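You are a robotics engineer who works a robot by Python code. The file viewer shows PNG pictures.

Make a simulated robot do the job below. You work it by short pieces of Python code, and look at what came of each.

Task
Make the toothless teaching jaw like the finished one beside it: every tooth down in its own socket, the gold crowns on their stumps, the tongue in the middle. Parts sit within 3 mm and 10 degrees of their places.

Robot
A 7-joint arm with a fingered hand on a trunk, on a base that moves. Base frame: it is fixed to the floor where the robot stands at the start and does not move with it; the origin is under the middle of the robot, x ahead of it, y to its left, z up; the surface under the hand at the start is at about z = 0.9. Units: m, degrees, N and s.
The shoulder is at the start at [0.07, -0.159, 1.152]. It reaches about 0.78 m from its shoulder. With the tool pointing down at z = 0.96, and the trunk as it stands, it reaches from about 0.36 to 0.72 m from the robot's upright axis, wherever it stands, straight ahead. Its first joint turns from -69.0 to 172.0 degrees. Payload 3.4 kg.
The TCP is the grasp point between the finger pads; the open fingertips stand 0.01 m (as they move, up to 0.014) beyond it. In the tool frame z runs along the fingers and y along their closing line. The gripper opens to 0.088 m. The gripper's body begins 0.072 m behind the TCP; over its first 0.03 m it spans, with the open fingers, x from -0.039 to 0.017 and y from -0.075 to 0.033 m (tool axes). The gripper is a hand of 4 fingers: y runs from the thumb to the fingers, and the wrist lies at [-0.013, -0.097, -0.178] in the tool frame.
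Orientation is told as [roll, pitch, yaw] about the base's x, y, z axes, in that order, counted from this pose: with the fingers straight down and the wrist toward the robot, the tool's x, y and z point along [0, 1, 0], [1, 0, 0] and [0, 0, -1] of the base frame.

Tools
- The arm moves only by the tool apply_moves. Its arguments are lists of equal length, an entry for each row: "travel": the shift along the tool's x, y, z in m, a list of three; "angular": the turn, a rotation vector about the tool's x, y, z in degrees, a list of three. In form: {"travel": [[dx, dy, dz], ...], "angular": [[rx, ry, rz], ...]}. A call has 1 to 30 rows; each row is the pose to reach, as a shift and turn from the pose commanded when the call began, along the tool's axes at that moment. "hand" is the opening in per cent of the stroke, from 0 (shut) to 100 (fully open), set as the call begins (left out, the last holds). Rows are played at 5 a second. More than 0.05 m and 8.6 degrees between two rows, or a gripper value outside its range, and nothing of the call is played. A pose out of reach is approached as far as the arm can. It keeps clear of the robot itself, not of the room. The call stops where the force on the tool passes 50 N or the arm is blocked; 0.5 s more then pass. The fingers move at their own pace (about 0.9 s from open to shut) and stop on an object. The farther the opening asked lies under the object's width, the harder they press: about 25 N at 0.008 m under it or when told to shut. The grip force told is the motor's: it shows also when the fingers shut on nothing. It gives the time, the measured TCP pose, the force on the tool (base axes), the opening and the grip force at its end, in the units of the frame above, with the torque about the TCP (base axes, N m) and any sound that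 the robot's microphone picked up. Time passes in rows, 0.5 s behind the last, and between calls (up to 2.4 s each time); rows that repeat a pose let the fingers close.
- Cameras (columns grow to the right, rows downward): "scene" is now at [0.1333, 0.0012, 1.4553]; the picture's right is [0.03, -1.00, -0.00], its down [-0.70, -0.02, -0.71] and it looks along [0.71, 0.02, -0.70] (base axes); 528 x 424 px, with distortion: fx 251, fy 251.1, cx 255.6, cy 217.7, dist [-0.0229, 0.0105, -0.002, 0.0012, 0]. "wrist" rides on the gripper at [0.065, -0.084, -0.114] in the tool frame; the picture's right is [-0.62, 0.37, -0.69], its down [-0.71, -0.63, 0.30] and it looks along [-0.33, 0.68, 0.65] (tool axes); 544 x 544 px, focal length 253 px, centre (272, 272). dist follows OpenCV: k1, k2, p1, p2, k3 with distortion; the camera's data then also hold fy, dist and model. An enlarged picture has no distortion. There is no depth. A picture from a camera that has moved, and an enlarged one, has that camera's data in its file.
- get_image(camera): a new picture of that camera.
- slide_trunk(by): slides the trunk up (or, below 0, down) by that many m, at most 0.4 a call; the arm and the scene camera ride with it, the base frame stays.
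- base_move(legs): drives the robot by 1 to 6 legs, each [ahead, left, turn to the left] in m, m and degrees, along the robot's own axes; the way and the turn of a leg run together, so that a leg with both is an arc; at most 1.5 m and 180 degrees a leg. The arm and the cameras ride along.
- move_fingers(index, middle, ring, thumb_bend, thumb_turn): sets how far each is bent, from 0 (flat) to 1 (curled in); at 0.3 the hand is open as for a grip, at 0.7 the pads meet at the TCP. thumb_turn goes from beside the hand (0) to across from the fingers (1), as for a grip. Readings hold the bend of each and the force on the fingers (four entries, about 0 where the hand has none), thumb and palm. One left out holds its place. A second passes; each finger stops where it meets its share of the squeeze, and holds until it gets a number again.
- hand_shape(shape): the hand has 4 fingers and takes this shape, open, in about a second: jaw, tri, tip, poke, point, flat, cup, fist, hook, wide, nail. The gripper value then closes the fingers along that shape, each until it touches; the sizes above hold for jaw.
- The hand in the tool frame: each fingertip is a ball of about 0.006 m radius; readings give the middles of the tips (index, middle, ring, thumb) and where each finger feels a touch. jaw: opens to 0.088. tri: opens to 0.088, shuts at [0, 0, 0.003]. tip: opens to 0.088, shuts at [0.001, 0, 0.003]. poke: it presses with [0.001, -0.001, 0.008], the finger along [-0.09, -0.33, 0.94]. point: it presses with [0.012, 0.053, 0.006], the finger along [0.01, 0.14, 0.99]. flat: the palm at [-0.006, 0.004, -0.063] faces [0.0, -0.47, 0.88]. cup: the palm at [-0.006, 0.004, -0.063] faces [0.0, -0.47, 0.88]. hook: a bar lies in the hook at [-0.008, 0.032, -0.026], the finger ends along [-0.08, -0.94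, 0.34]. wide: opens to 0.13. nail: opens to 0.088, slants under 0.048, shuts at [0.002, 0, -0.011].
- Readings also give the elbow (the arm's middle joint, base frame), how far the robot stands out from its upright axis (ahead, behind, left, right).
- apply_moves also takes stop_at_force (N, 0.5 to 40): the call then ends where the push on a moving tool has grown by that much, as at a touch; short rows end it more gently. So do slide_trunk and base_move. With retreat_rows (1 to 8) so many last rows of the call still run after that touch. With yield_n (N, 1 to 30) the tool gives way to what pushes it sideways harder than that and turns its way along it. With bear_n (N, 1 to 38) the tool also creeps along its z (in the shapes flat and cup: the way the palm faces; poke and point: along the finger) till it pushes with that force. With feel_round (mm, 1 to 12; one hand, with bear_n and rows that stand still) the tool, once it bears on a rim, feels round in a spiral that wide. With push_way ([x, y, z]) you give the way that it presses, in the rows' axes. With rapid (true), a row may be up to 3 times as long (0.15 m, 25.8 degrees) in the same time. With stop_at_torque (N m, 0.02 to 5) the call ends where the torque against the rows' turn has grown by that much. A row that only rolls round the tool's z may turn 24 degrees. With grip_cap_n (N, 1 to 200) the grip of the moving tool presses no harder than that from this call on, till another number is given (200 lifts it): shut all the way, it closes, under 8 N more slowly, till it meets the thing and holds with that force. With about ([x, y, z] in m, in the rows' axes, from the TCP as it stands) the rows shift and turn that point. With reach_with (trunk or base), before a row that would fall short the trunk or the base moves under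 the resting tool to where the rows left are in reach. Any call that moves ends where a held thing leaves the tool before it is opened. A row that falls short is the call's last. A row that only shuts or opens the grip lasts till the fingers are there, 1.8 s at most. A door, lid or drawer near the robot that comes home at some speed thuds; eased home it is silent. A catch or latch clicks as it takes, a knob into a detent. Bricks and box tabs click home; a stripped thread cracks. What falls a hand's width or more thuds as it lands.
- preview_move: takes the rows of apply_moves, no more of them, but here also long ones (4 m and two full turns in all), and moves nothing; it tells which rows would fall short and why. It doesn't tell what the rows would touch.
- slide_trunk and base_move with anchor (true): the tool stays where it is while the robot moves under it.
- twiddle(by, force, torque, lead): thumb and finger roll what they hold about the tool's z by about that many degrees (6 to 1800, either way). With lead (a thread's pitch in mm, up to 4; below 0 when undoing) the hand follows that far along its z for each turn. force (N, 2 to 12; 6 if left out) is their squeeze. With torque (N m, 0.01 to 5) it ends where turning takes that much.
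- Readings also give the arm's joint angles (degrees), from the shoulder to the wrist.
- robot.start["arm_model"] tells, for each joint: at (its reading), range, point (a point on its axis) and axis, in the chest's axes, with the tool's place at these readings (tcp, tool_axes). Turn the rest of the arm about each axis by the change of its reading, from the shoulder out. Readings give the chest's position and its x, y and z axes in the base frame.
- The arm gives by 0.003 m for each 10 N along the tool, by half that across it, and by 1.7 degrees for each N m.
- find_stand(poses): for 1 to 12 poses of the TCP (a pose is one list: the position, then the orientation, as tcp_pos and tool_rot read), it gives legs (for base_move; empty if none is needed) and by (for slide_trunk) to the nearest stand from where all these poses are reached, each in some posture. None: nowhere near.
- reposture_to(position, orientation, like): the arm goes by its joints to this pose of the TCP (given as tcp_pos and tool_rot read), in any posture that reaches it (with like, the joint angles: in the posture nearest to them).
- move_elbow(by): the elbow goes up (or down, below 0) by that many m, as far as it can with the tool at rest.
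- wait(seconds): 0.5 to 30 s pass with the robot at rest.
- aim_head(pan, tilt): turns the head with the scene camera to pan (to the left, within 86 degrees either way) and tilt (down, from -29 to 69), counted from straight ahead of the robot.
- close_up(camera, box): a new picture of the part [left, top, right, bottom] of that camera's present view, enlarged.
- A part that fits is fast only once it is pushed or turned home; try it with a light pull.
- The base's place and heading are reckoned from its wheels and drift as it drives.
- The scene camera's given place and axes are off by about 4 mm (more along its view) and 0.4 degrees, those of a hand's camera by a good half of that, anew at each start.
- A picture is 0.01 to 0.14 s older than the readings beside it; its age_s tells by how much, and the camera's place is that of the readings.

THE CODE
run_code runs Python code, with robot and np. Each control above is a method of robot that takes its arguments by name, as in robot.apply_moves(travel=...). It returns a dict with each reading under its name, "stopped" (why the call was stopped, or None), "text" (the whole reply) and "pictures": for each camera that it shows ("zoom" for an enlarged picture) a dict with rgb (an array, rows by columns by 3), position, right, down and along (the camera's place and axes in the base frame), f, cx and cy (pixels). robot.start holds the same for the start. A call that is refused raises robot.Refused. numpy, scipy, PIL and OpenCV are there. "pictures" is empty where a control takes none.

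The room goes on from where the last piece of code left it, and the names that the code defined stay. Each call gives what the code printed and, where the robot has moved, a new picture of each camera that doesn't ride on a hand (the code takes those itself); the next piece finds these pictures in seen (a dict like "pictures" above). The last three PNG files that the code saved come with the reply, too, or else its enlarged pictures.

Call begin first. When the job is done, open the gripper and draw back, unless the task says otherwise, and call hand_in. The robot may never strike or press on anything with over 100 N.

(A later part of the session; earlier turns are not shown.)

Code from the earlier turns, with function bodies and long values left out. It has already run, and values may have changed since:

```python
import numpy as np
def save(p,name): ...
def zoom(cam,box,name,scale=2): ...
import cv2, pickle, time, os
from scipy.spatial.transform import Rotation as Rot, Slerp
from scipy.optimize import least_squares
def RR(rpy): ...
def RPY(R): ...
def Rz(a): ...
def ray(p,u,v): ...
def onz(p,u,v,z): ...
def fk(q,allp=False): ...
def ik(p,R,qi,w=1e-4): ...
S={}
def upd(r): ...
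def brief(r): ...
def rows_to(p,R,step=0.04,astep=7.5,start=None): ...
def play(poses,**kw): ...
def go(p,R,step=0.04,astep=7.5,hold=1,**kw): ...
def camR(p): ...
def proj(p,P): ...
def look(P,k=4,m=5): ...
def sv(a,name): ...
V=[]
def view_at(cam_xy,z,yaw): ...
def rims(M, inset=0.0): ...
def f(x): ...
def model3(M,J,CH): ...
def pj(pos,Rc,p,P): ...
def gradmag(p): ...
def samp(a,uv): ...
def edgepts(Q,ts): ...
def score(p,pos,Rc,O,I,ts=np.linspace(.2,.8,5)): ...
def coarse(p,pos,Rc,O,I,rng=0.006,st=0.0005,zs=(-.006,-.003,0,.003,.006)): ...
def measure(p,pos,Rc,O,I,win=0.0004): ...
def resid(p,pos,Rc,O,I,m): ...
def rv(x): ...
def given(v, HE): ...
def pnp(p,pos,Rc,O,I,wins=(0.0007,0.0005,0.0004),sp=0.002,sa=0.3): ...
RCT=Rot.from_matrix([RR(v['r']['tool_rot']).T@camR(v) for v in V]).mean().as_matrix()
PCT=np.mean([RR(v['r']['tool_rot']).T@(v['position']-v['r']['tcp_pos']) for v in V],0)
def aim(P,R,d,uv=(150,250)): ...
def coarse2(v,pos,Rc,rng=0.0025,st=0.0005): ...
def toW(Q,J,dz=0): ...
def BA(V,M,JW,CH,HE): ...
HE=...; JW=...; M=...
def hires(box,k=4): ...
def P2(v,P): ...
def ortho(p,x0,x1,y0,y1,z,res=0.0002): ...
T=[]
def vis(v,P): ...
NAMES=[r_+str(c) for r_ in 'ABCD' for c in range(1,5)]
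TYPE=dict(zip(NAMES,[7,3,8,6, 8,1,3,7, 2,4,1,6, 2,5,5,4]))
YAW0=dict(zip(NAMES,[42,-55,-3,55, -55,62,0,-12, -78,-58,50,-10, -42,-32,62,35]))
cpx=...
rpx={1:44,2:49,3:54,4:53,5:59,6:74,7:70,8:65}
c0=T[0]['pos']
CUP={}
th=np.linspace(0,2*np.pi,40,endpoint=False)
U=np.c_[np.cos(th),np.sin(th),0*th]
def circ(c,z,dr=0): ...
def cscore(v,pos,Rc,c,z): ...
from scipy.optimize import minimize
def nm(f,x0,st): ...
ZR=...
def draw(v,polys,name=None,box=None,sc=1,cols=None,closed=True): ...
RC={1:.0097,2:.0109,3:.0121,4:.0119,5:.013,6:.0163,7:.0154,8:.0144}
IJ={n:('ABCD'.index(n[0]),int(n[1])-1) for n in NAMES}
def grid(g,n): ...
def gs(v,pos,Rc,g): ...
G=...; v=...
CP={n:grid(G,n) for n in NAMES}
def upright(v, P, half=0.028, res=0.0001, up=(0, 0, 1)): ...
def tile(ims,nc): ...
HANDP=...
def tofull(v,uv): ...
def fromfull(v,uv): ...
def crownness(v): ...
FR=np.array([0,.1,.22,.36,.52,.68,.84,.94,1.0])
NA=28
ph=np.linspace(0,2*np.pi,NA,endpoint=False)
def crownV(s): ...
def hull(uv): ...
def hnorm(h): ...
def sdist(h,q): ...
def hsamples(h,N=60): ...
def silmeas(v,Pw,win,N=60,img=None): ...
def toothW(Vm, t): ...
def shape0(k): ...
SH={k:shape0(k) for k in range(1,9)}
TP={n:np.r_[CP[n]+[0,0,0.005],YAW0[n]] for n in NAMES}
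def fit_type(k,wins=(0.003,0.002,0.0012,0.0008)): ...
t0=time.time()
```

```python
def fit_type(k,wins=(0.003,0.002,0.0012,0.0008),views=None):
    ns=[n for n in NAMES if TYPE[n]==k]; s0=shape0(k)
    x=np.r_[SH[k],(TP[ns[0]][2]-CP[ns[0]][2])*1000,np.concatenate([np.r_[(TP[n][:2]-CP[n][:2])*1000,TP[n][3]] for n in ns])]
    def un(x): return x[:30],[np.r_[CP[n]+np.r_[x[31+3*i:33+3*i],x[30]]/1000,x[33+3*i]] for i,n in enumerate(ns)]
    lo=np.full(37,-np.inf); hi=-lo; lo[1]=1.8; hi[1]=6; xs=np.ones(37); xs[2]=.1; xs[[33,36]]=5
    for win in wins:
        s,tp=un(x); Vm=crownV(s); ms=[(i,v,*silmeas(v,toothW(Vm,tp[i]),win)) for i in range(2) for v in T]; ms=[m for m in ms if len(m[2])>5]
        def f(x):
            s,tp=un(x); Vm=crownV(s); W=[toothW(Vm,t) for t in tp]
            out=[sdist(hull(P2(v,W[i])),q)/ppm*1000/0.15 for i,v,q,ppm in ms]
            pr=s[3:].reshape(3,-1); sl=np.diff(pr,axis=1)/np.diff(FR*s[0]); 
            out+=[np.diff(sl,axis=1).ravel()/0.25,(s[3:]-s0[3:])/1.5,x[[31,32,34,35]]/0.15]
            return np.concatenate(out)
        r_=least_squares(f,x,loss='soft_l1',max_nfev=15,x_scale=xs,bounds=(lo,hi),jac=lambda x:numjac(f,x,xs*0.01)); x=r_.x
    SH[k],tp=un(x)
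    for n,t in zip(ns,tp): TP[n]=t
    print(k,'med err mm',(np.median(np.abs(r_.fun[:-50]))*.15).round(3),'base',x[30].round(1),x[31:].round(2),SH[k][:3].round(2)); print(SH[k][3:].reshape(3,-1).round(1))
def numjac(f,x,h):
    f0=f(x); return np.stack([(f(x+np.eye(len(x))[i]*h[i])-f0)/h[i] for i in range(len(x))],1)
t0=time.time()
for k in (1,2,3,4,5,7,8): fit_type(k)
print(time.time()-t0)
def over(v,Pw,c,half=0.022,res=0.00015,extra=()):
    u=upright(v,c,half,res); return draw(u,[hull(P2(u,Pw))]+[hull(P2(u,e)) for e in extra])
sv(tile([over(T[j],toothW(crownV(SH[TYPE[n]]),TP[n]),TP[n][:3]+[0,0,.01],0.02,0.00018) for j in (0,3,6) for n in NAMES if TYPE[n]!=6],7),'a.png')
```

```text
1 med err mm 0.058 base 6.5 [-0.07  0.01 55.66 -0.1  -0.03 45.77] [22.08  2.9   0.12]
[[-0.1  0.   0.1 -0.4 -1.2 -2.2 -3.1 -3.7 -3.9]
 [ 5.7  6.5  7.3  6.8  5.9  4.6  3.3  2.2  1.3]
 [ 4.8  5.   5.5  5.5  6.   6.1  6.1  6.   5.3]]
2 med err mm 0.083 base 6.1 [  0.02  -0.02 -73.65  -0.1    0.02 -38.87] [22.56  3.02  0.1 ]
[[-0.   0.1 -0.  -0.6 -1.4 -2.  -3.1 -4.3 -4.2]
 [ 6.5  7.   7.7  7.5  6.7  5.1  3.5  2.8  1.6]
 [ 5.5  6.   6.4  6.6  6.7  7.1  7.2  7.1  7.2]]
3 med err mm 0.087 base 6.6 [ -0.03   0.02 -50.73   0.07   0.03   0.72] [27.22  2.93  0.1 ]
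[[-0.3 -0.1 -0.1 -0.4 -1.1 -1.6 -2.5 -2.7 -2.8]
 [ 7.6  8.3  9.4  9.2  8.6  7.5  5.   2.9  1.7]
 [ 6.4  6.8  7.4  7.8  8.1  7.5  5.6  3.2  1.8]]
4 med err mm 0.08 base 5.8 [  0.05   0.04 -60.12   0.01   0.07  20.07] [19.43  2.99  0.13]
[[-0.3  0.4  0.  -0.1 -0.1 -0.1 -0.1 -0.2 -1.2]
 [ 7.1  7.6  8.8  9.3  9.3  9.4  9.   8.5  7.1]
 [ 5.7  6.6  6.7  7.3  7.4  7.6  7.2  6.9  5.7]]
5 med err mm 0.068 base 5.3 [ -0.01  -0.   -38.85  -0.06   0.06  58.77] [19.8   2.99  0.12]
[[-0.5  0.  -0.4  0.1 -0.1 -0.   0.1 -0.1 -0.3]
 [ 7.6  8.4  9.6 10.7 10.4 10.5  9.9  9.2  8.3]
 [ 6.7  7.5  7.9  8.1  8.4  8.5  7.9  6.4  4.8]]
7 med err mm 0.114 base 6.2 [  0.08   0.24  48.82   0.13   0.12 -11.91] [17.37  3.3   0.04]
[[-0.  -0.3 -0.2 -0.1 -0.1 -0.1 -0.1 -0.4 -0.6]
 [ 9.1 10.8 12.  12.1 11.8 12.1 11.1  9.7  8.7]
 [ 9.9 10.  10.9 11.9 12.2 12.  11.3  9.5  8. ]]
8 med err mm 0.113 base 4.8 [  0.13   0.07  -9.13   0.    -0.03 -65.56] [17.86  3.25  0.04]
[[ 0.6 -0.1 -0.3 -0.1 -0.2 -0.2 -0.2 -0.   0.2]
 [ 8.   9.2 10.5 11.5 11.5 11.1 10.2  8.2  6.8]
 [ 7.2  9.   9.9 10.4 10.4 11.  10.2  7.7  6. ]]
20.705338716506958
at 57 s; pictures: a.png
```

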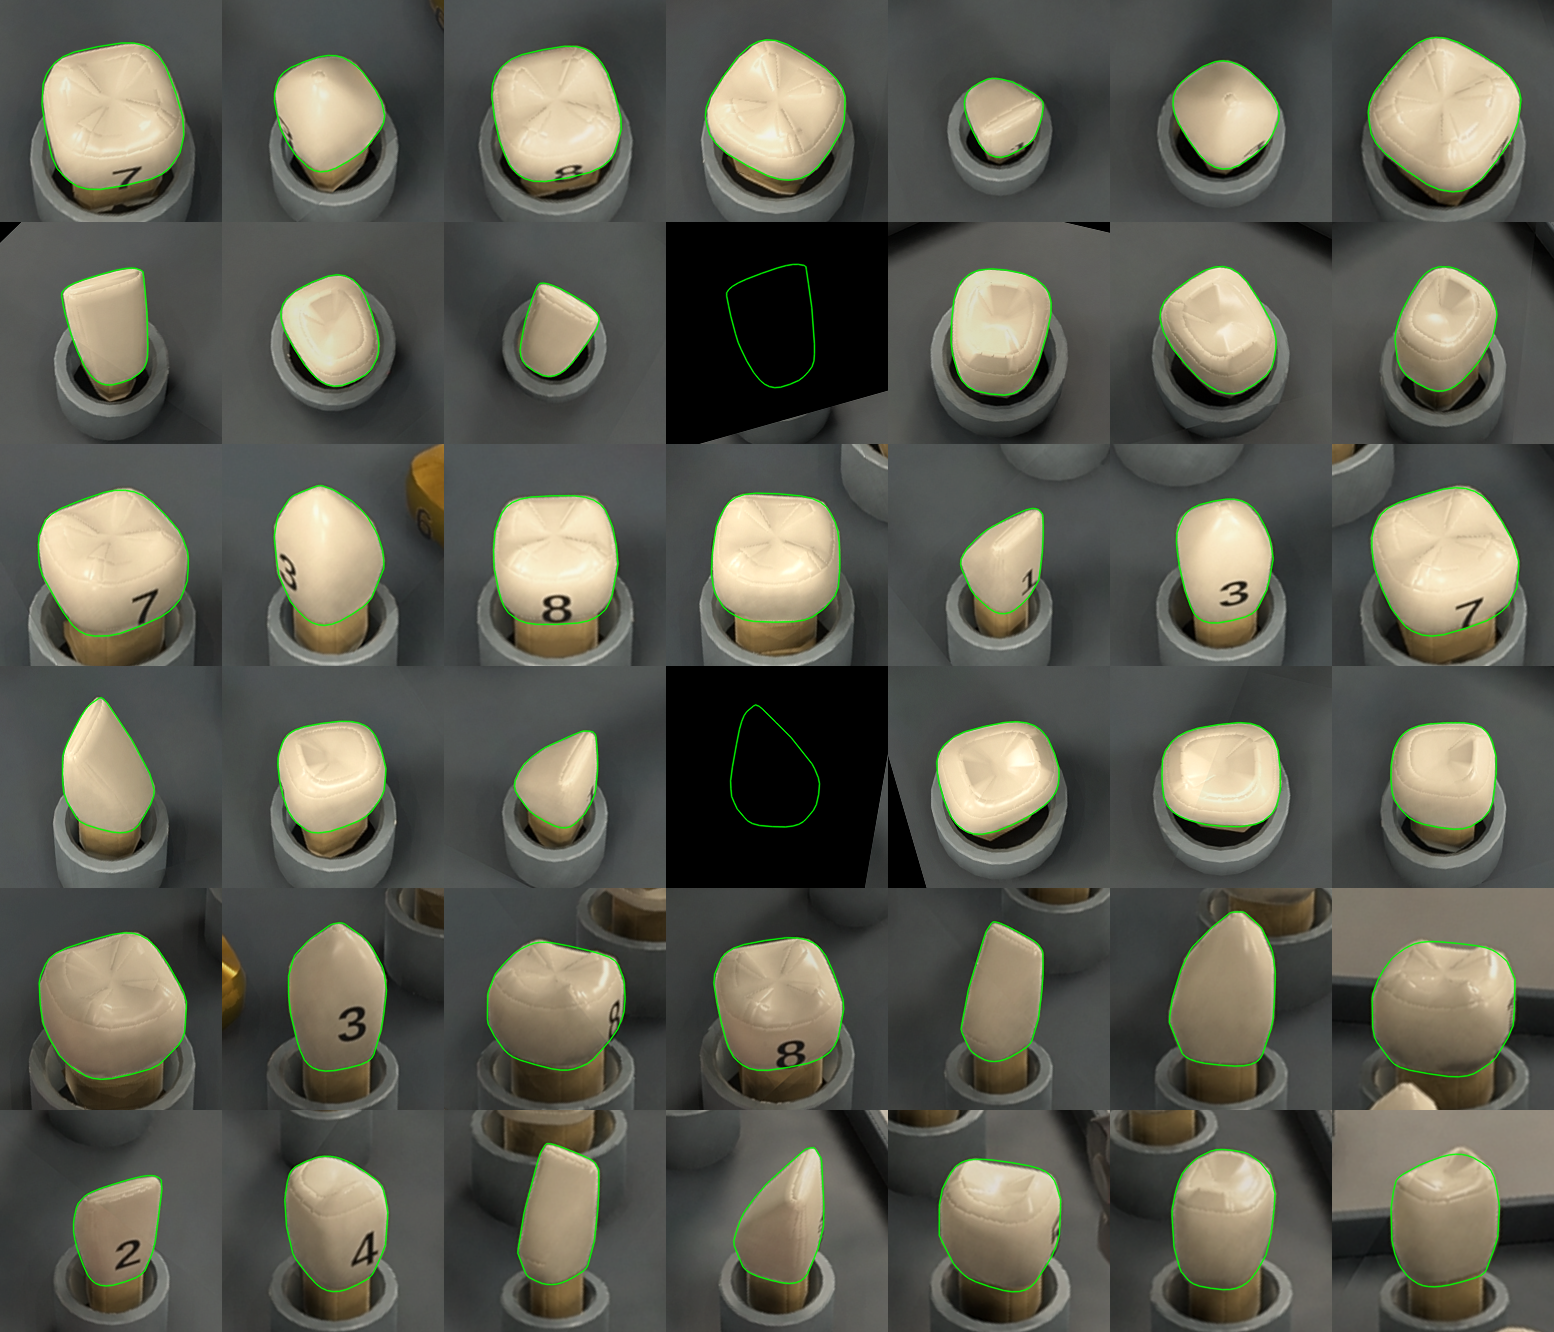

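```python
r=go([0.53,-0.02,1.03],-20); print(brief(r))
# true camera in tool frame
PC=PCT+RCT@HE[:3]; RCt=RCT@rv(HE[3:]); print(PC)
def handview(box=(190,290,326,426),k=4):
    v=hires(box,k); h=dict(v); h['pos']=PC; h['Rc']=RCt; h.pop('g',None); return v,h
def sphere(c,r=0.006):
    u=np.random.RandomState(0).randn(600,3); return np.array(c)+r*u/np.linalg.norm(u,axis=1)[:,None]
def grip(h,n=3,**kw): return play([(S['cp'],S['cR'])]*n,hand=h,**kw)
ims=[]
for hh in (45,30,18,0):
    r=grip(hh,5,grip_cap_n=8); print(hh,r['grip_width'],r['grip_force'],r['fingertips'],r['bend'])
    v,h=handview(); u=upright(h,[0,0,0],0.035,0.0001,up=(0,0,-1))
    ims.append(draw(u,[hull(P2(u,sphere(r['fingertips'][i]))) for i in (0,3)]))
sv(tile(ims,2),'a.png')
r=grip(45,4)
```

```text
t=60.5 p=[0.5283, -0.0187, 1.0312] rot=[0.2, 0.4, -19.9] F=[1.1, -0.7, 0.5] w=0.0862 gf=0.1 q=[160.2, 43.4, 22.5, 131.1, -100.6, -54.4, 94.0] trunk=0.065 stop=None
[ 0.063  -0.0813 -0.1152]
45 0.0401 0.1 [[0.0007, 0.0261, 0.0034], [-0.0073, -0.0027, -0.0395], [-0.0207, -0.0061, -0.0456], [-0.0001, -0.0274, 0.0026]] [0.51, 0.93, 0.95, 0.51, 1.0]
30 0.0273 0.1 [[0.0022, 0.019, 0.0033], [-0.0073, -0.0027, -0.0395], [-0.0207, -0.0061, -0.0456], [-0.0007, -0.0197, 0.0022]] [0.58, 0.93, 0.95, 0.58, 1.0]
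18 0.0157 0.0 [[0.0009, 0.0128, 0.0025], [-0.0073, -0.0027, -0.0395], [-0.0207, -0.0061, -0.0456], [0.0006, -0.015, 0.0016]] [0.63, 0.93, 0.95, 0.63, 1.0]
0 0.0002 8.0 [[0.0021, 0.0029, 0.0028], [-0.0071, -0.0031, -0.0484], [-0.0202, -0.0048, -0.0533], [-0.0016, -0.0052, 0.0021]] [0.7, 1.0, 1.0, 0.7, 1.0]
at 70 s; pictures: scene, a.png
```

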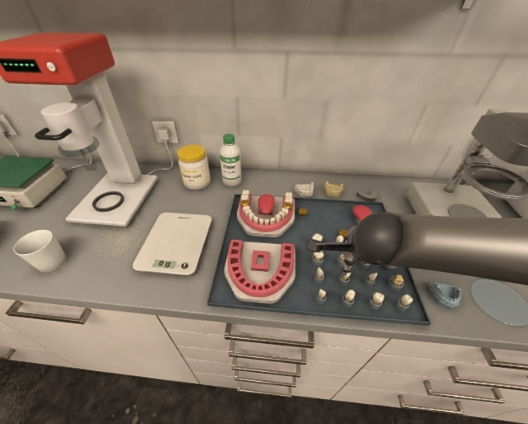

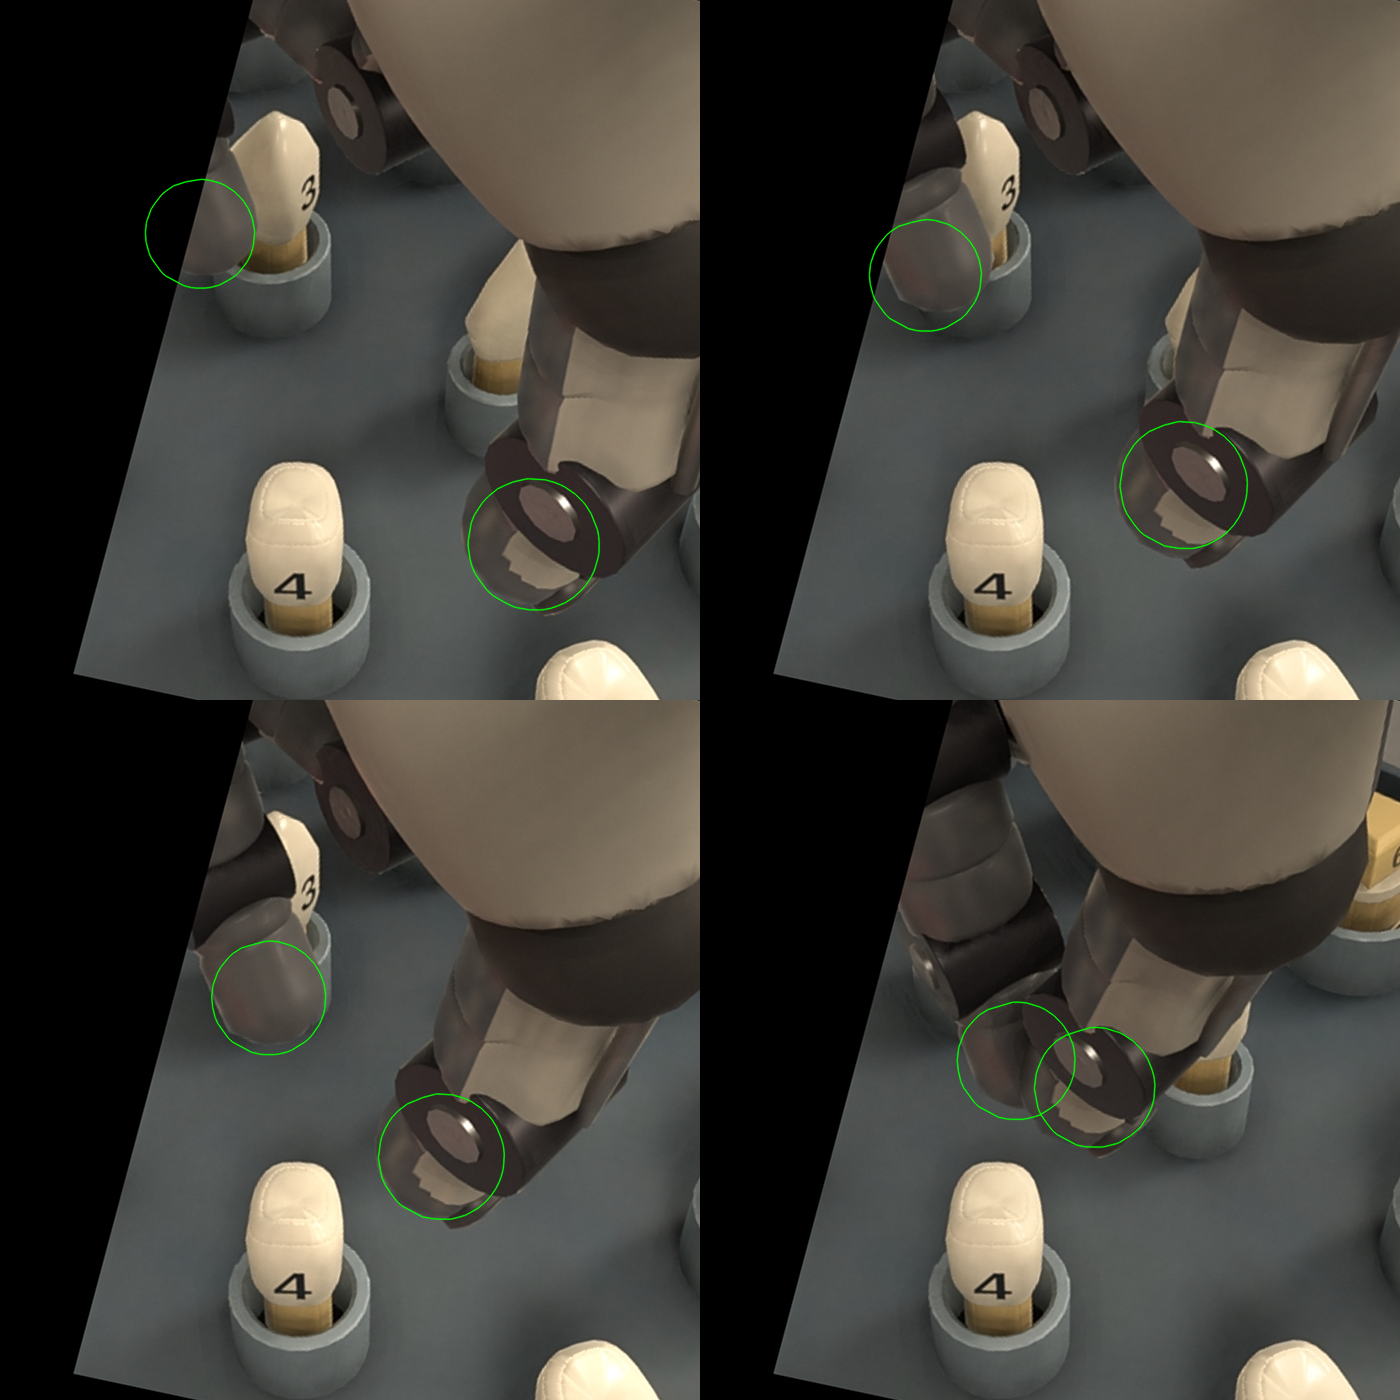

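```python
PIN=np.array([0.0005,-0.0007,0.0023])   # pinch centre in tool frame
LEFT=set(NAMES)
def tcp_of(v):
    R=v['Rc']@RCt.T; return v['pos']-R@PC,R
def prior_pose(v):
    gp,gR=given(v,HE); R=RR(v['r']['tool_rot']); p2=np.array(v['r']['tcp_pos'])+gR@RCt.T@PC
    Rm=Rot.from_matrix([gR,R@RCt]).mean(weights=[.7,.3]).as_matrix()
    return 0.6*gp+0.4*p2,Rm
def finger_mask(v):
    # hand mask for the present opening (tool-frame capsules), in picture v
    r=v['r']; h=dict(v); h['pos']=PC; h['Rc']=RCt
    ok=np.ones(v['rgb'].shape[:2],np.uint8)
    w=r['grip_width']/2
    ti=np.array([0.0008,w+0.0055,0.0028]); tt=np.array([0.0,-w-0.0068,0.002])
    parts=[[(ti,.0073),(ti+[0,.003,-.012],.0095)],[(ti+[0,.003,-.012],.0105),(np.array([0.003,0.03+w*.4,-.045]),.012)],
           [(tt,.0075),(tt+[0,-.003,-.010],.0095)],[(tt+[0,-.003,-.010],.0105),(np.array([0.0,-0.018-w*.55,-.04]),.013)],[(np.array([0.0,-0.018-w*.55,-.04]),.0145),(np.array([-0.003,-0.025,-.075]),.021)],
           [(np.array([-0.008,0.008,-.032]),.011),(np.array([-0.02,0.005,-.04]),.012)]]
    for pr in parts:
        cv2.fillPoly(ok,[hull(P2(h,np.concatenate([sphere(c,rr) for c,rr in pr]))).astype(np.int32)],0)
    cv2.fillPoly(ok,[fromfull(v,np.array([(340,231),(544,231),(544,544),(444,460),(378,366),(330,330)],float)).astype(np.int32)],0)
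    return ok.astype(np.float32)
def prep(v):
    v.pop('cn',None); crownness(v); v['ok']=finger_mask(v); return v
def locate_teeth(v,wins=(0.0015,0.0008)):
    p0,R0_=prior_pose(v); v['pos'],v['Rc']=p0.copy(),R0_.copy(); prep(v); x=np.zeros(6); H,W=v['rgb'].shape[:2]
    Ws=[toothW(crownV(SH[TYPE[n]]),TP[n]) for n in sorted(LEFT) if TYPE[n]!=6]
    Ws=[w for w in Ws if (lambda c:0<c[0]<W and 0<c[1]<H)(P2(v,w.mean(0)))]
    n=0;e=0
    for win in wins:
        ms=[(w,*silmeas(v,w,win)) for w in Ws]; ms=[m for m in ms if len(m[1])>8]
        if not ms: break
        def f(x):
            u=dict(v,pos=p0+x[:3]/1000,Rc=rv(x[3:]/1000)@R0_)
            return np.concatenate([sdist(hull(P2(u,w)),q)/ppm*1000/0.3 for w,q,ppm in ms]+[x[:3]/0.3,x[3:]/1.0])
        s=least_squares(f,x,loss='soft_l1',jac=lambda x:numjac(f,x,np.full(6,.01))); x=s.x
        v['pos']=p0+x[:3]/1000; v['Rc']=rv(x[3:]/1000)@R0_; n=len(s.fun)-6; e=np.median(np.abs(s.fun[:-6]))*.3
    v['info']=f'n={n} e={e:.2f} d={x[:3].round(2)}'
    return v
def rel(dp,dR=np.eye(3),hold=2,**kw):
    return go(S['cp']+dp,dR@S['cR'],hold=hold,**kw)
S['off']=np.array([-0.0014,0.002,0.0008]); S['offR']=np.eye(3)
def goto(P,R,**kw):
    if np.ndim(R)==0: R=RR([0,0,R])
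    return go(np.array(P)-S['off'],S['offR'].T@R,**kw)
def setoff(v):
    p,R=tcp_of(v); S['off']=p-S['cp']; S['offR']=R@S['cR'].T; return p,R
def err(v,P,R):
    p,Re=tcp_of(v); return (p-P)*1000,np.degrees(Rot.from_matrix(Re@R.T).as_rotvec())
BOX=(122,236,394,508)
def snap(box=(150,200,422,472),k=4): return hires(box,k)
GZ={1:.0072,2:.0072,3:.008,4:.009,5:.009,7:.008,8:.008}
def grasp_pose(n):
    k=TYPE[n]; t=TP[n]; R=RR([0,0,t[3]]); c=t[:3]+[0,0,GZ[k]]
    return c-R@PIN,R
def depth(k): return 2*SH[k][12:21].max()/1000
def showtcp(v,polysW=(),half=0.035,res=0.0001,c=(0,0,0.008),mask=False):
    p,R=tcp_of(v); vv=dict(v)
    if mask: vv['rgb']=(v['rgb']*(0.6+0.4*v['ok'][...,None])+np.array([0,0,60])*(1-v['ok'][...,None])).clip(0,255).astype(np.uint8)
    u=upright(vv,p+R@np.array(c),half,res); return draw(u,[hull(P2(u,w)) for w in polysW])
def approach(n,P=None,R=None,w=None):
    if P is None: P,R=grasp_pose(n); w=depth(TYPE[n])
    hand=(w+0.012)/0.088*100
    if S['p'][2]<1.0: goto([*S['p'][:2],1.01],S['R'],hold=0)
    r=goto([P[0],P[1],1.01],R,hand=hand,hold=0)
    r=goto(P+[0,0,0.028],R,hold=3)
    v=locate_teeth(snap()); print('hover',v['info'],*err(v,P+[0,0,.028],R)); setoff(v)
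    r=goto(P,R,step=0.007,hold=2,stop_at_force=4)
    if r['stopped']: print('STOP',r['text']); return v
    for i in range(3):
        v=locate_teeth(snap()); e,a=err(v,P,R); print('at',v['info'],e,a); setoff(v)
        if np.abs(e).max()<0.35 or i==2: break
        r=goto(P,R,hold=3)
    print(brief(r)); return v
n='A3'; v0=approach(n)
sv(tile([showtcp(v0,[toothW(crownV(SH[TYPE[n]]),TP[n])]),showtcp(v0,mask=True)],2),'a.png')
```

```text
hover n=123 e=0.10 d=[ 1.16 -0.09  0.09] [2.1564 0.6881 0.5766] [0.2288 0.0978 0.018 ]
at n=133 e=0.15 d=[1.17 0.01 0.22] [-0.375  -1.4434  0.4446] [0.2583 0.011  0.021 ]
at n=140 e=0.14 d=[ 0.14 -0.33  0.34] [ 0.1076  0.5055 -0.5923] [-0.2835  0.0846 -0.0236]
at n=138 e=0.14 d=[ 0.46 -0.47  0.06] [-0.2259 -0.3789 -0.4078] [-0.2134  0.0267 -0.0073]
t=76.6 p=[0.6634, -0.1204, 0.9402] rot=[-0.4, 0.0, -9.2] F=[-1.2, 0.0, 0.7] w=0.0342 gf=0.1 q=[131.2, 44.5, 21.7, 93.7, -98.3, -29.4, 61.5] trunk=0.065 stop=None
at 77 s; pictures: scene, a.png
```

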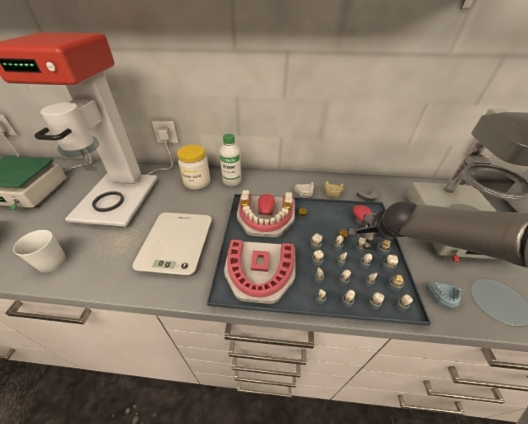

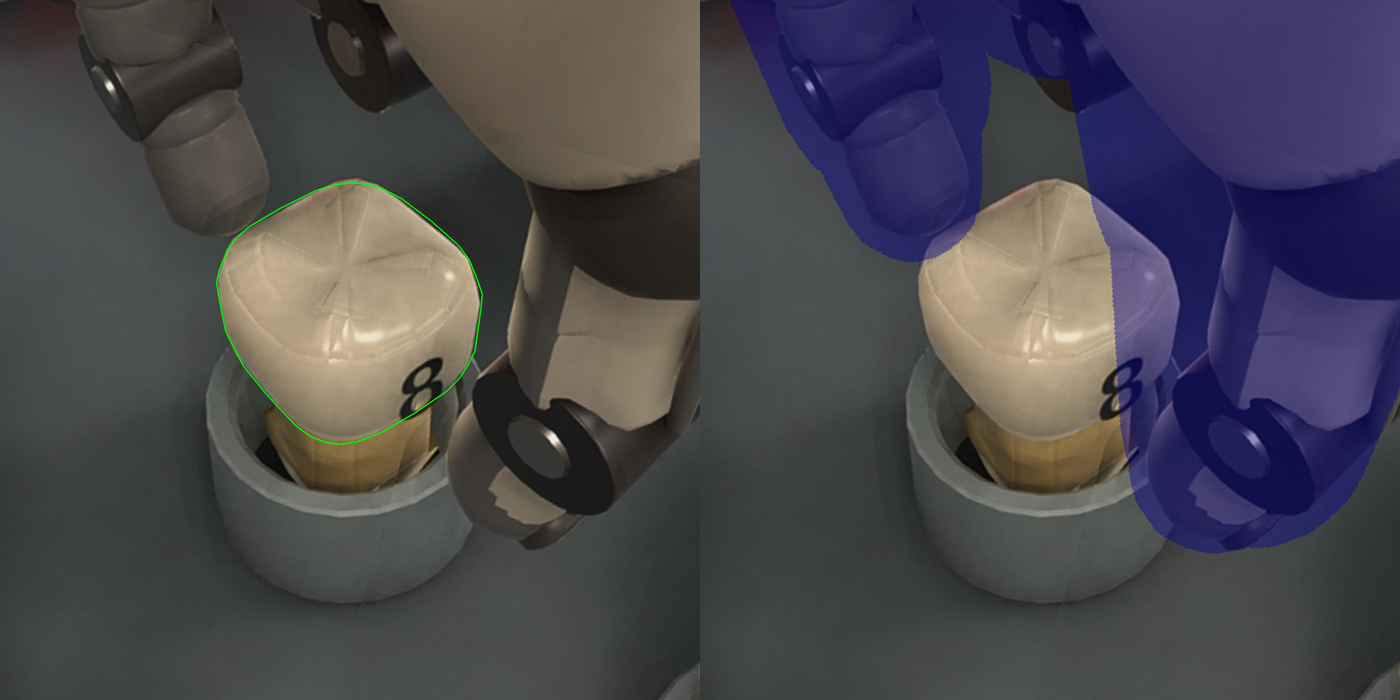

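```python
def finger_mask(v):
    r=v['r']; h=dict(v); h['pos']=PC; h['Rc']=RCt
    ok=np.ones(v['rgb'].shape[:2],np.uint8)
    w=r['grip_width']/2
    ti=np.array([0.0008,w+0.0055,0.0028]); tt=np.array([0.0,-w-0.0068,0.002])
    parts=[[(ti,.0068),(ti+[0,.002,-.012],.008)],[(ti+[0,.003,-.014],.0095),(np.array([0.003,0.03+w*.4,-.045]),.011)],
           [(tt,.007),(tt+[0,-.002,-.010],.008)],[(tt+[0,-.002,-.010],.008),(tt+[0,-.002,-.032],.008)],[(tt+[0,-.004,-.036],.011),(np.array([-0.003,-0.028,-.07]),.018)],
           [(np.array([-0.009,0.012,-.03]),.010),(np.array([-0.02,0.005,-.04]),.012)]]
    for pr in parts:
        cv2.fillPoly(ok,[hull(P2(h,np.concatenate([sphere(c,rr) for c,rr in pr]))).astype(np.int32)],0)
    cv2.fillPoly(ok,[fromfull(v,np.array([(340,231),(544,231),(544,544),(444,460),(378,366),(330,330)],float)).astype(np.int32)],0)
    return ok.astype(np.float32)
def inhand_frame(v):
    h=dict(v); h['pos']=PC; h['Rc']=RCt; return h
def showhand(v,polysT=(),half=0.03,res=0.0001,c=(0,0,0.01),mask=False):
    h=inhand_frame(v)
    if mask: h['rgb']=(v['rgb']*(0.6+0.4*v['ok'][...,None])+np.array([0,0,60])*(1-v['ok'][...,None])).clip(0,255).astype(np.uint8)
    u=upright(h,c,half,res,up=(0,0,-1)); return draw(u,[hull(P2(u,w)) for w in polysT])
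def tooth_in_tool(v,t):
    p,R=tcp_of(v); return R.T@(t[:3]-p),R.T@Rz(t[3])
pt,Rt=tooth_in_tool(v0,TP[n]); Vm=crownV(SH[8])
r=grip(0,6,grip_cap_n=6); print(r['text'])
v1=prep(snap())
r=rel(np.array([0,0,0.04]),step=0.006,hold=2); print(brief(r),r['fingertips'])
v2=prep(snap())
sv(tile([showhand(x,[Vm@Rt.T+pt],mask=(i==3)) for i,x in enumerate((v0,v1,v2,v2))],2),'a.png')
```

```text
t: 79.0
tcp_pos: [0.6633, -0.1203, 0.9401]
tool_rot: [-0.4, 0.0, -9.2]
wrist_force: [0.2, -0.6, 0.6]
mean force: [-0.14, 0.12, 0.02]
moment: [0.0, -0.01, -0.03]
grip_width: 0.0189
grip_force: 6.2
shape: tip
bend: [0.63, 1.0, 1.0, 0.6, 1.0]
finger forces: [5.2, 0.0, 0.0, 0.0, 5.2, 0.0]
fingertips: [[-0.0001, 0.0129, 0.0028], [-0.0064, -0.0026, -0.0483], [-0.0209, -0.0045, -0.0542], [0.0002, -0.0175, 0.0023]]
touch: [[-0.0002, 0.0089, 0.0041], -, -, [-0.0001, -0.013, 0.0042]]
joint angles: [131.2, 44.5, 21.7, 93.7, -98.3, -29.4, 61.5]
elbow: [0.3232, -0.1876, 1.2674]
joints allow a turn about the tool's z of: [120.0, -10.0]
trunk travel left (down, up): [-0.775, 0.065]
robot x, y, heading: [0.0786, 0.1604, 0.0]
stands out: [0.62, 0.248, 0.257, 0.423]
chest position: [0.0806, 0.161, 1.152]
chest axes: [[1.0, 0.0003, -0.0007], [-0.0003, 1.0, 0.0015], [0.0007, -0.0015, 1.0]]
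head pan, tilt: [1.6, 44.5]
t=81.1 p=[0.6624, -0.119, 0.9794] rot=[-0.4, 0.0, -9.2] F=[-0.4, -1.0, -0.5] w=0.0189 gf=6.3 q=[136.7, 45.2, 22.3, 94.2, -91.1, -33.5, 54.4] trunk=0.065 stop=None [[-0.0001, 0.0129, 0.0028], [-0.0069, -0.0022, -0.0485], [-0.0213, -0.0038, -0.0548], [0.0002, -0.0175, 0.0023]]
at 81 s; pictures: scene, a.png
```

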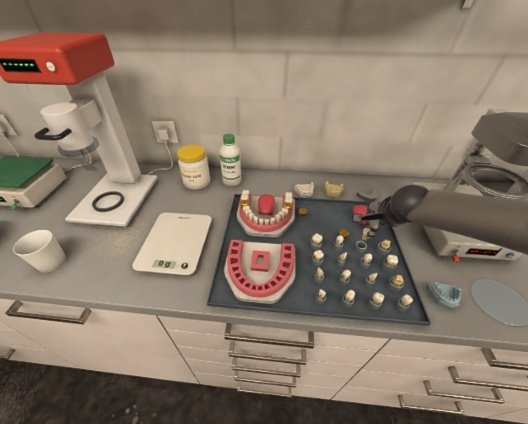

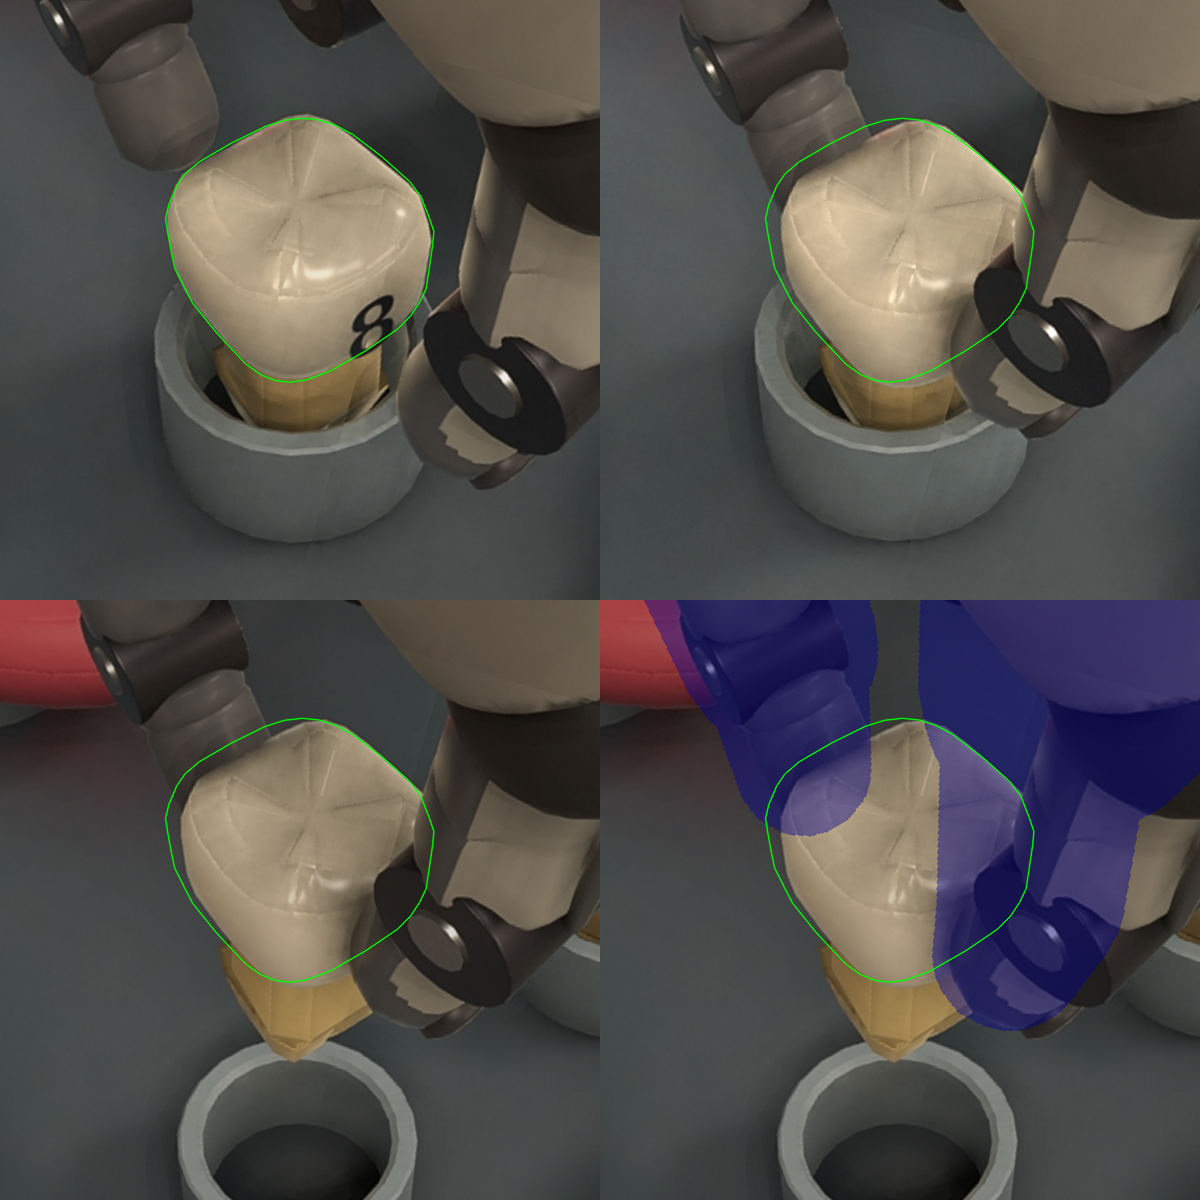

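```python
r=goto([0.60,-0.05,1.10],0,hold=0)
for rpy in ([60,0,0],[70,-40,0],[80,-45,0],[80,0,0],[80,30,0]):
    R=RR(rpy); P=np.array([0.48,0.10,1.20])
    q,e=ik(P-np.array(S['r']['chest position']),R,np.array(S['r']['joint angles'])); print(rpy,q.round(),round(e,4),fk(q,True)[2][3]+S['r']['chest position'])
    rvv=np.degrees(Rot.from_matrix(S['cR'].T@R).as_rotvec())
    print(robot.preview_move(travel=[(S['cR'].T@(P-S['cp'])).tolist()],angular=[rvv.tolist()])['text'])
```

```text
[60, 0, 0] [120.  83.  88. 135. -75. -41.  80.] 0.0 [ 0.2026 -0.2714  1.1826]
every row is in reach
fingertips at the last pose, as now bent (base frame): [[0.492, 0.104, 1.199], [0.477, 0.056, 1.219], [0.475, 0.044, 1.21], [0.462, 0.104, 1.2]]
[70, -40, 0] [ 106.   93.   80.  143.  100.   -6. -139.] 0.0 [ 0.1664 -0.2776  1.1525]
every row is in reach
fingertips at the last pose, as now bent (base frame): [[0.489, 0.105, 1.208], [0.471, 0.053, 1.207], [0.476, 0.043, 1.197], [0.466, 0.104, 1.189]]
[80, -45, 0] [ 106.   89.   72.  137.   68.  -22. -111.] 0.0 [ 0.1825 -0.2761  1.1532]
every row is in reach
fingertips at the last pose, as now bent (base frame): [[0.488, 0.105, 1.21], [0.476, 0.052, 1.2], [0.484, 0.044, 1.19], [0.467, 0.104, 1.188]]
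[80, 0, 0] [114.  90.  81. 139. -68. -19.  74.] 0.0 [ 0.1756 -0.2768  1.1599]
every row is in reach
fingertips at the last pose, as now bent (base frame): [[0.492, 0.105, 1.2], [0.477, 0.052, 1.202], [0.475, 0.044, 1.19], [0.462, 0.104, 1.2]]
[80, 30, 0] [119.  84.  85. 131. -57. -42.  94.] 0.0 [ 0.2026 -0.2718  1.1788]
every row is in reach
fingertips at the last pose, as now bent (base frame): [[0.49, 0.105, 1.194], [0.478, 0.052, 1.203], [0.47, 0.044, 1.193], [0.464, 0.104, 1.209]]
at 83 s; pictures: scene
```

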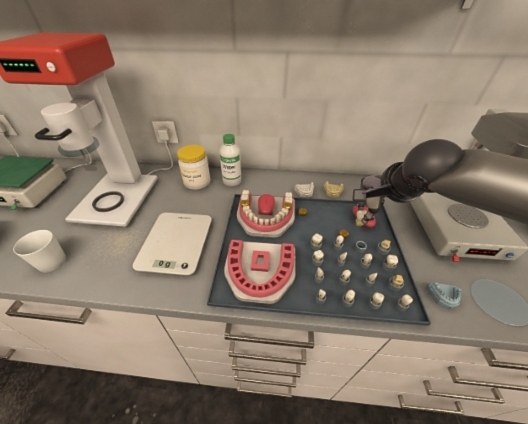

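```python
def scene_at(P,half=0.04,minbox=88):
    p=robot.get_image(camera='scene')['pictures']['scene']; uv=proj(p,P)[0]; d=np.linalg.norm(np.array(P)-p['position'])
    w=max(minbox/2,half/d*p['f']); hh=w*424/528
    l=int(np.clip(uv[0]-w,0,528-2*w)); t=int(np.clip(uv[1]-hh,0,424-2*hh))
    z=dict(robot.close_up(camera='scene',box=[l,t,int(l+2*w),int(t+2*hh)])['pictures']['zoom']); z['rgb']=np.asarray(z['rgb']).astype(np.uint8)
    z['pos']=np.array(z['position']); z['Rc']=camR(z); z['r']={k:v for k,v in S['r'].items() if k not in('pictures','text')}; return z
SV=[]
for rpy in ([80,0,0],[85,35,0],[80,-25,0]):
    r=goto([0.48,0.10,1.20],RR(rpy),hold=3); print(brief(r))
    SV.append(scene_at(S['p']))
ims=[]
for z in SV:
    R=RR(z['r']['tool_rot']); p=np.array(z['r']['tcp_pos'])
    u=upright(z,p+R@[0,0,.012],0.028,0.0001,up=-R[:,2]); ims.append(draw(u,[hull(P2(u,(Vm@Rt.T+pt)@R.T+p))]))
sv(tile(ims,3),'a.png')
v3=prep(snap()); sv(showhand(v3,[Vm@Rt.T+pt],res=0.00006),'b.png')
```

```text
t=86.2 p=[0.4782, 0.1, 1.1994] rot=[79.9, 0.0, -0.2] F=[-0.5, -0.5, -0.3] w=0.0188 gf=6.1 q=[152.2, 90.6, 44.2, 139.3, -71.2, -19.2, 77.5] trunk=0.065 stop=None
t=87.8 p=[0.4783, 0.0997, 1.2011] rot=[84.9, 34.8, 0.1] F=[-0.6, -0.9, 0.4] w=0.0188 gf=5.9 q=[154.8, 82.8, 46.7, 132.1, -52.0, -36.8, 96.8] trunk=0.065 stop=None
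t=90.3 p=[0.4774, 0.099, 1.1987] rot=[80.2, -24.9, -0.4] F=[-0.4, -0.2, 0.0] w=0.0188 gf=6.3 q=[167.9, 96.3, 18.8, 141.0, -27.1, -3.1, 3.0] trunk=0.065 stop=None
at 90 s; pictures: scene, a.png, b.png
```

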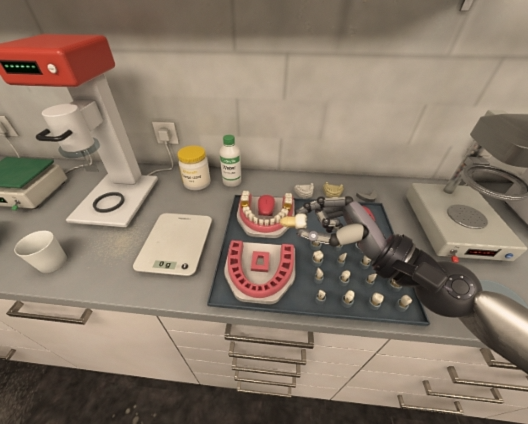

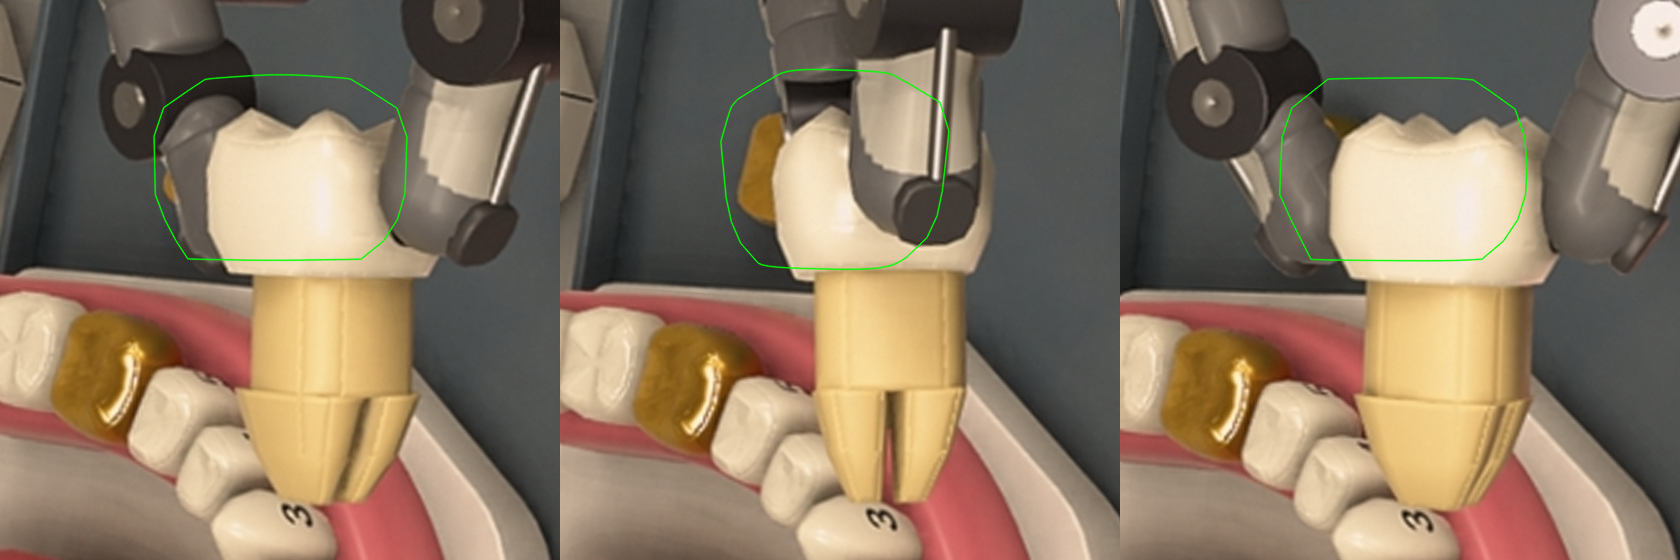

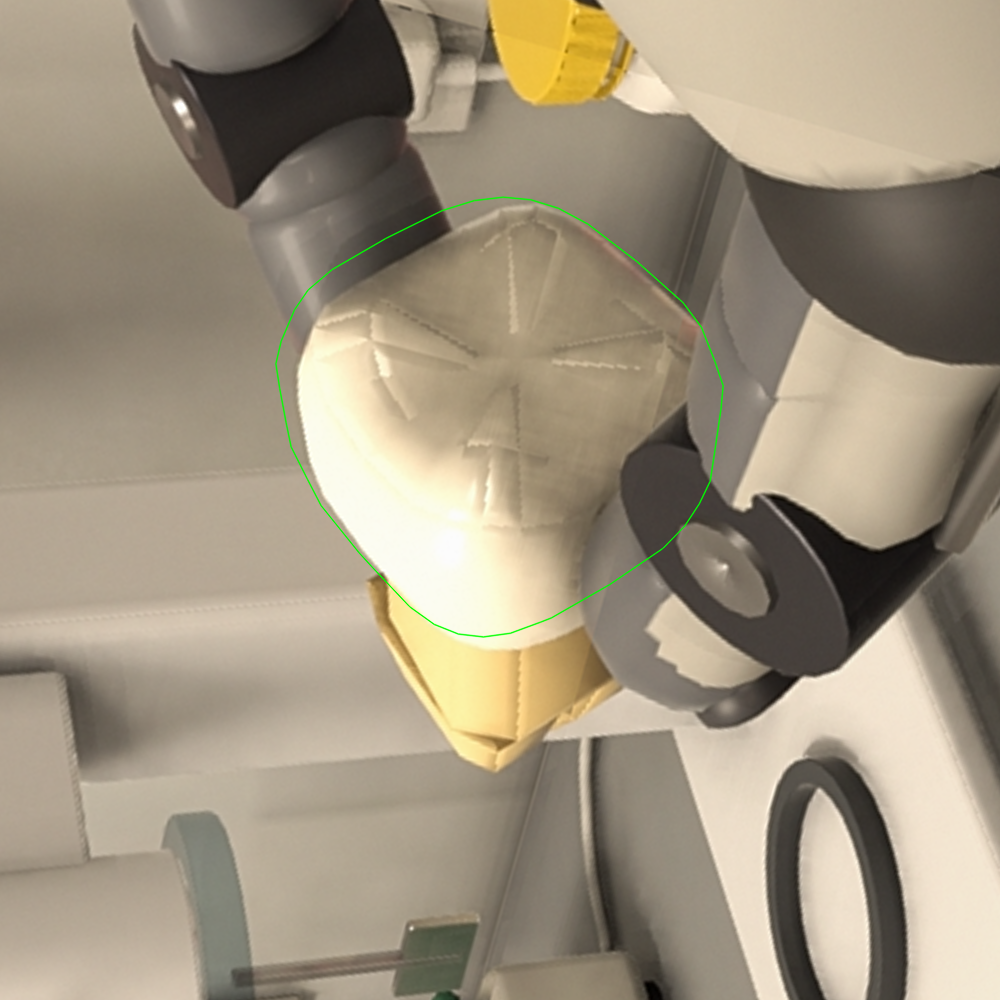

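```python
r=goto([0.52,0.06,1.15],RR([40,0,10]),hold=0); r=goto([0.60,0.03,1.03],40,hold=2); print(brief(r))
def rayv(v,uv):
    d=v['Rc']@np.array([(uv[0]-v['cx'])/v['f'],(uv[1]-v['cy'])/v['f'],1]); return d/np.linalg.norm(d)
def tri(obs):
    A=np.zeros((3,3));b=np.zeros(3)
    for v,uv in obs:
        d=rayv(v,uv); Pm=np.eye(3)-np.outer(d,d); A+=Pm; b+=Pm@v['pos']
    return np.linalg.solve(A,b)
RJ=Rot.from_euler('xyz',[JW[4],JW[5],JW[3]],degrees=True).as_matrix(); PJ=JW[:3].copy()
a0=[(452,256),(733,276),(704,632),(423,610),(540,342),(635,348),(644,550),(498,540)]
a8=[(528,289),(851,313),(819,722),(496,697),(629,387),(738,395),(748,628),(582,613)]
for (u,v_),(u2,v2_) in zip(a0,a8):
    X=tri([(V[0],proj(V[0],[0.66-v_*.00015,0.25-u*.00015,.945])[0]),(V[8],proj(V[8],[0.66-v2_*.00013,0.25-u2*.00013,.945])[0])]); print((X-PJ)@RJ*1000)
def rootV(k):
    q=rims(M,0.0016)[k-1]-M[k-1,:2]; a=np.radians(M[k-1,2]); q=q@np.array([[np.cos(a),-np.sin(a)],[np.sin(a),np.cos(a)]])
    return np.concatenate([np.c_[q*s,np.full(4,z)] for s,z in ((1,-.012),(.8,-.018),(.5,-.0225))])
def rootness(v):
    a=cv2.GaussianBlur(np.asarray(v['rgb']).astype(np.float32),(0,0),0.7); R_,G_,B_=a[...,0],a[...,1],a[...,2]
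    sg=lambda x:1/(1+np.exp(-np.clip(x,-30,30)))
    return (sg((R_-B_-30)/4)*sg((0.68-B_/(R_+1))/0.02)*sg((G_/(R_+1)-0.62)/0.02)).astype(np.float32)
def thumb_mask(v):
    h=inhand_frame(v); ok=np.ones(v['rgb'].shape[:2],np.uint8); w=v['r']['grip_width']/2
    tt=np.array([-0.0003,-w-0.008,0.002])
    for pr in [[(tt,.0068),(tt+[0,-.002,-.010],.0072)],[(tt+[0,-.002,-.010],.0072),(tt+[0,-.005,-.032],.007)],[(tt+[0,-.006,-.036],.010),(np.array([-0.003,-0.03,-.07]),.017)]]:
        cv2.fillPoly(ok,[hull(P2(h,np.concatenate([sphere(c,rr) for c,rr in pr]))).astype(np.int32)],0)
    return ok.astype(np.float32)
def fit_inhand(v,k,p0,R0_,sig=(0.8,1.5,0.4,2.5,3,4),Vm=None):
    crownness(v); h=inhand_frame(v); h['ok']=thumb_mask(v); v['ok']=h['ok']; rn=rootness(v)
    Vm=crownV(SH[k]) if Vm is None else Vm; Vr=rootV(k); x=np.zeros(6); x[1]=-1.2; sig=np.array(sig,float); c=np.array([0,0,0.002])
    def pose(x):
        dR=rv(np.radians(x[3:])); return c+dR@(p0-c)+x[:3]/1000,dR@R0_
    for win in (0.0025,0.0015,0.0008,0.0008):
        p,R=pose(x); q,ppm=silmeas(h,Vm@R.T+p,win,90); q2,_=silmeas(h,Vr@R.T+p,win,70,img=rn)
        q2=q2[sdist(hull(P2(h,Vm@R.T+p)),q2)>0.0008*ppm] if len(q2) else q2
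        def f(x):
            p,R=pose(x); o=[sdist(hull(P2(h,Vm@R.T+p)),q)/ppm*1000/0.3,(x-[0,-1.2,0,0,0,0])/sig]
            if len(q2): o.append(sdist(hull(P2(h,Vr@R.T+p)),q2)/ppm*1000/0.3)
            return np.concatenate(o)
        s=least_squares(f,x,loss='soft_l1',jac=lambda x:numjac(f,x,np.full(6,.02))); x=s.x
    p,R=pose(x); sd=np.sqrt(np.diag(np.linalg.inv(s.jac.T@s.jac)))
    print('inhand d',x.round(2),'sd',sd.round(2),'n',len(q),len(q2),'e',(np.median(np.abs(s.fun))*.3).round(2))
    return p,R
v3=prep(snap())
for vv in (v2,v3): ph_,Rh=fit_inhand(vv,8,pt,Rt)
sv(tile([showhand(v3,[Vm@Rh.T+ph_,rootV(8)@Rh.T+ph_],res=0.00008),showhand(v3,mask=True,res=0.00008)],2),'a.png')
```

```text
t=94.5 p=[0.5984, 0.0296, 1.0294] rot=[-0.2, -0.3, 40.0] F=[0.0, 0.3, 0.0] w=0.0188 gf=6.1 q=[130.5, 54.9, 49.2, 106.9, -72.5, -41.3, 2.9] trunk=0.065 stop=None
[115.964   21.9476  -9.6566]
[116.2554 -22.0886  -9.9221]
[ 60.6051 -22.1458 -10.6728]
[ 60.4448  22.0056 -10.0462]
[103.8273   7.1845 -10.0443]
[103.8084  -7.674   -9.7059]
[ 72.2121 -11.5057  -9.1407]
[ 72.9676  11.2263 -11.5308]
inhand d [-0.58 -1.31  0.16 -5.65  0.17 -1.6 ] sd [0.17 0.27 0.36 0.35 0.29 0.92] n 50 32 e 0.08
inhand d [-0.1  -1.31  0.31 -4.75 -0.51 -1.39] sd [0.18 0.3  0.4  0.35 0.28 0.87] n 53 30 e 0.1
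at 94 s; pictures: scene, a.png
```

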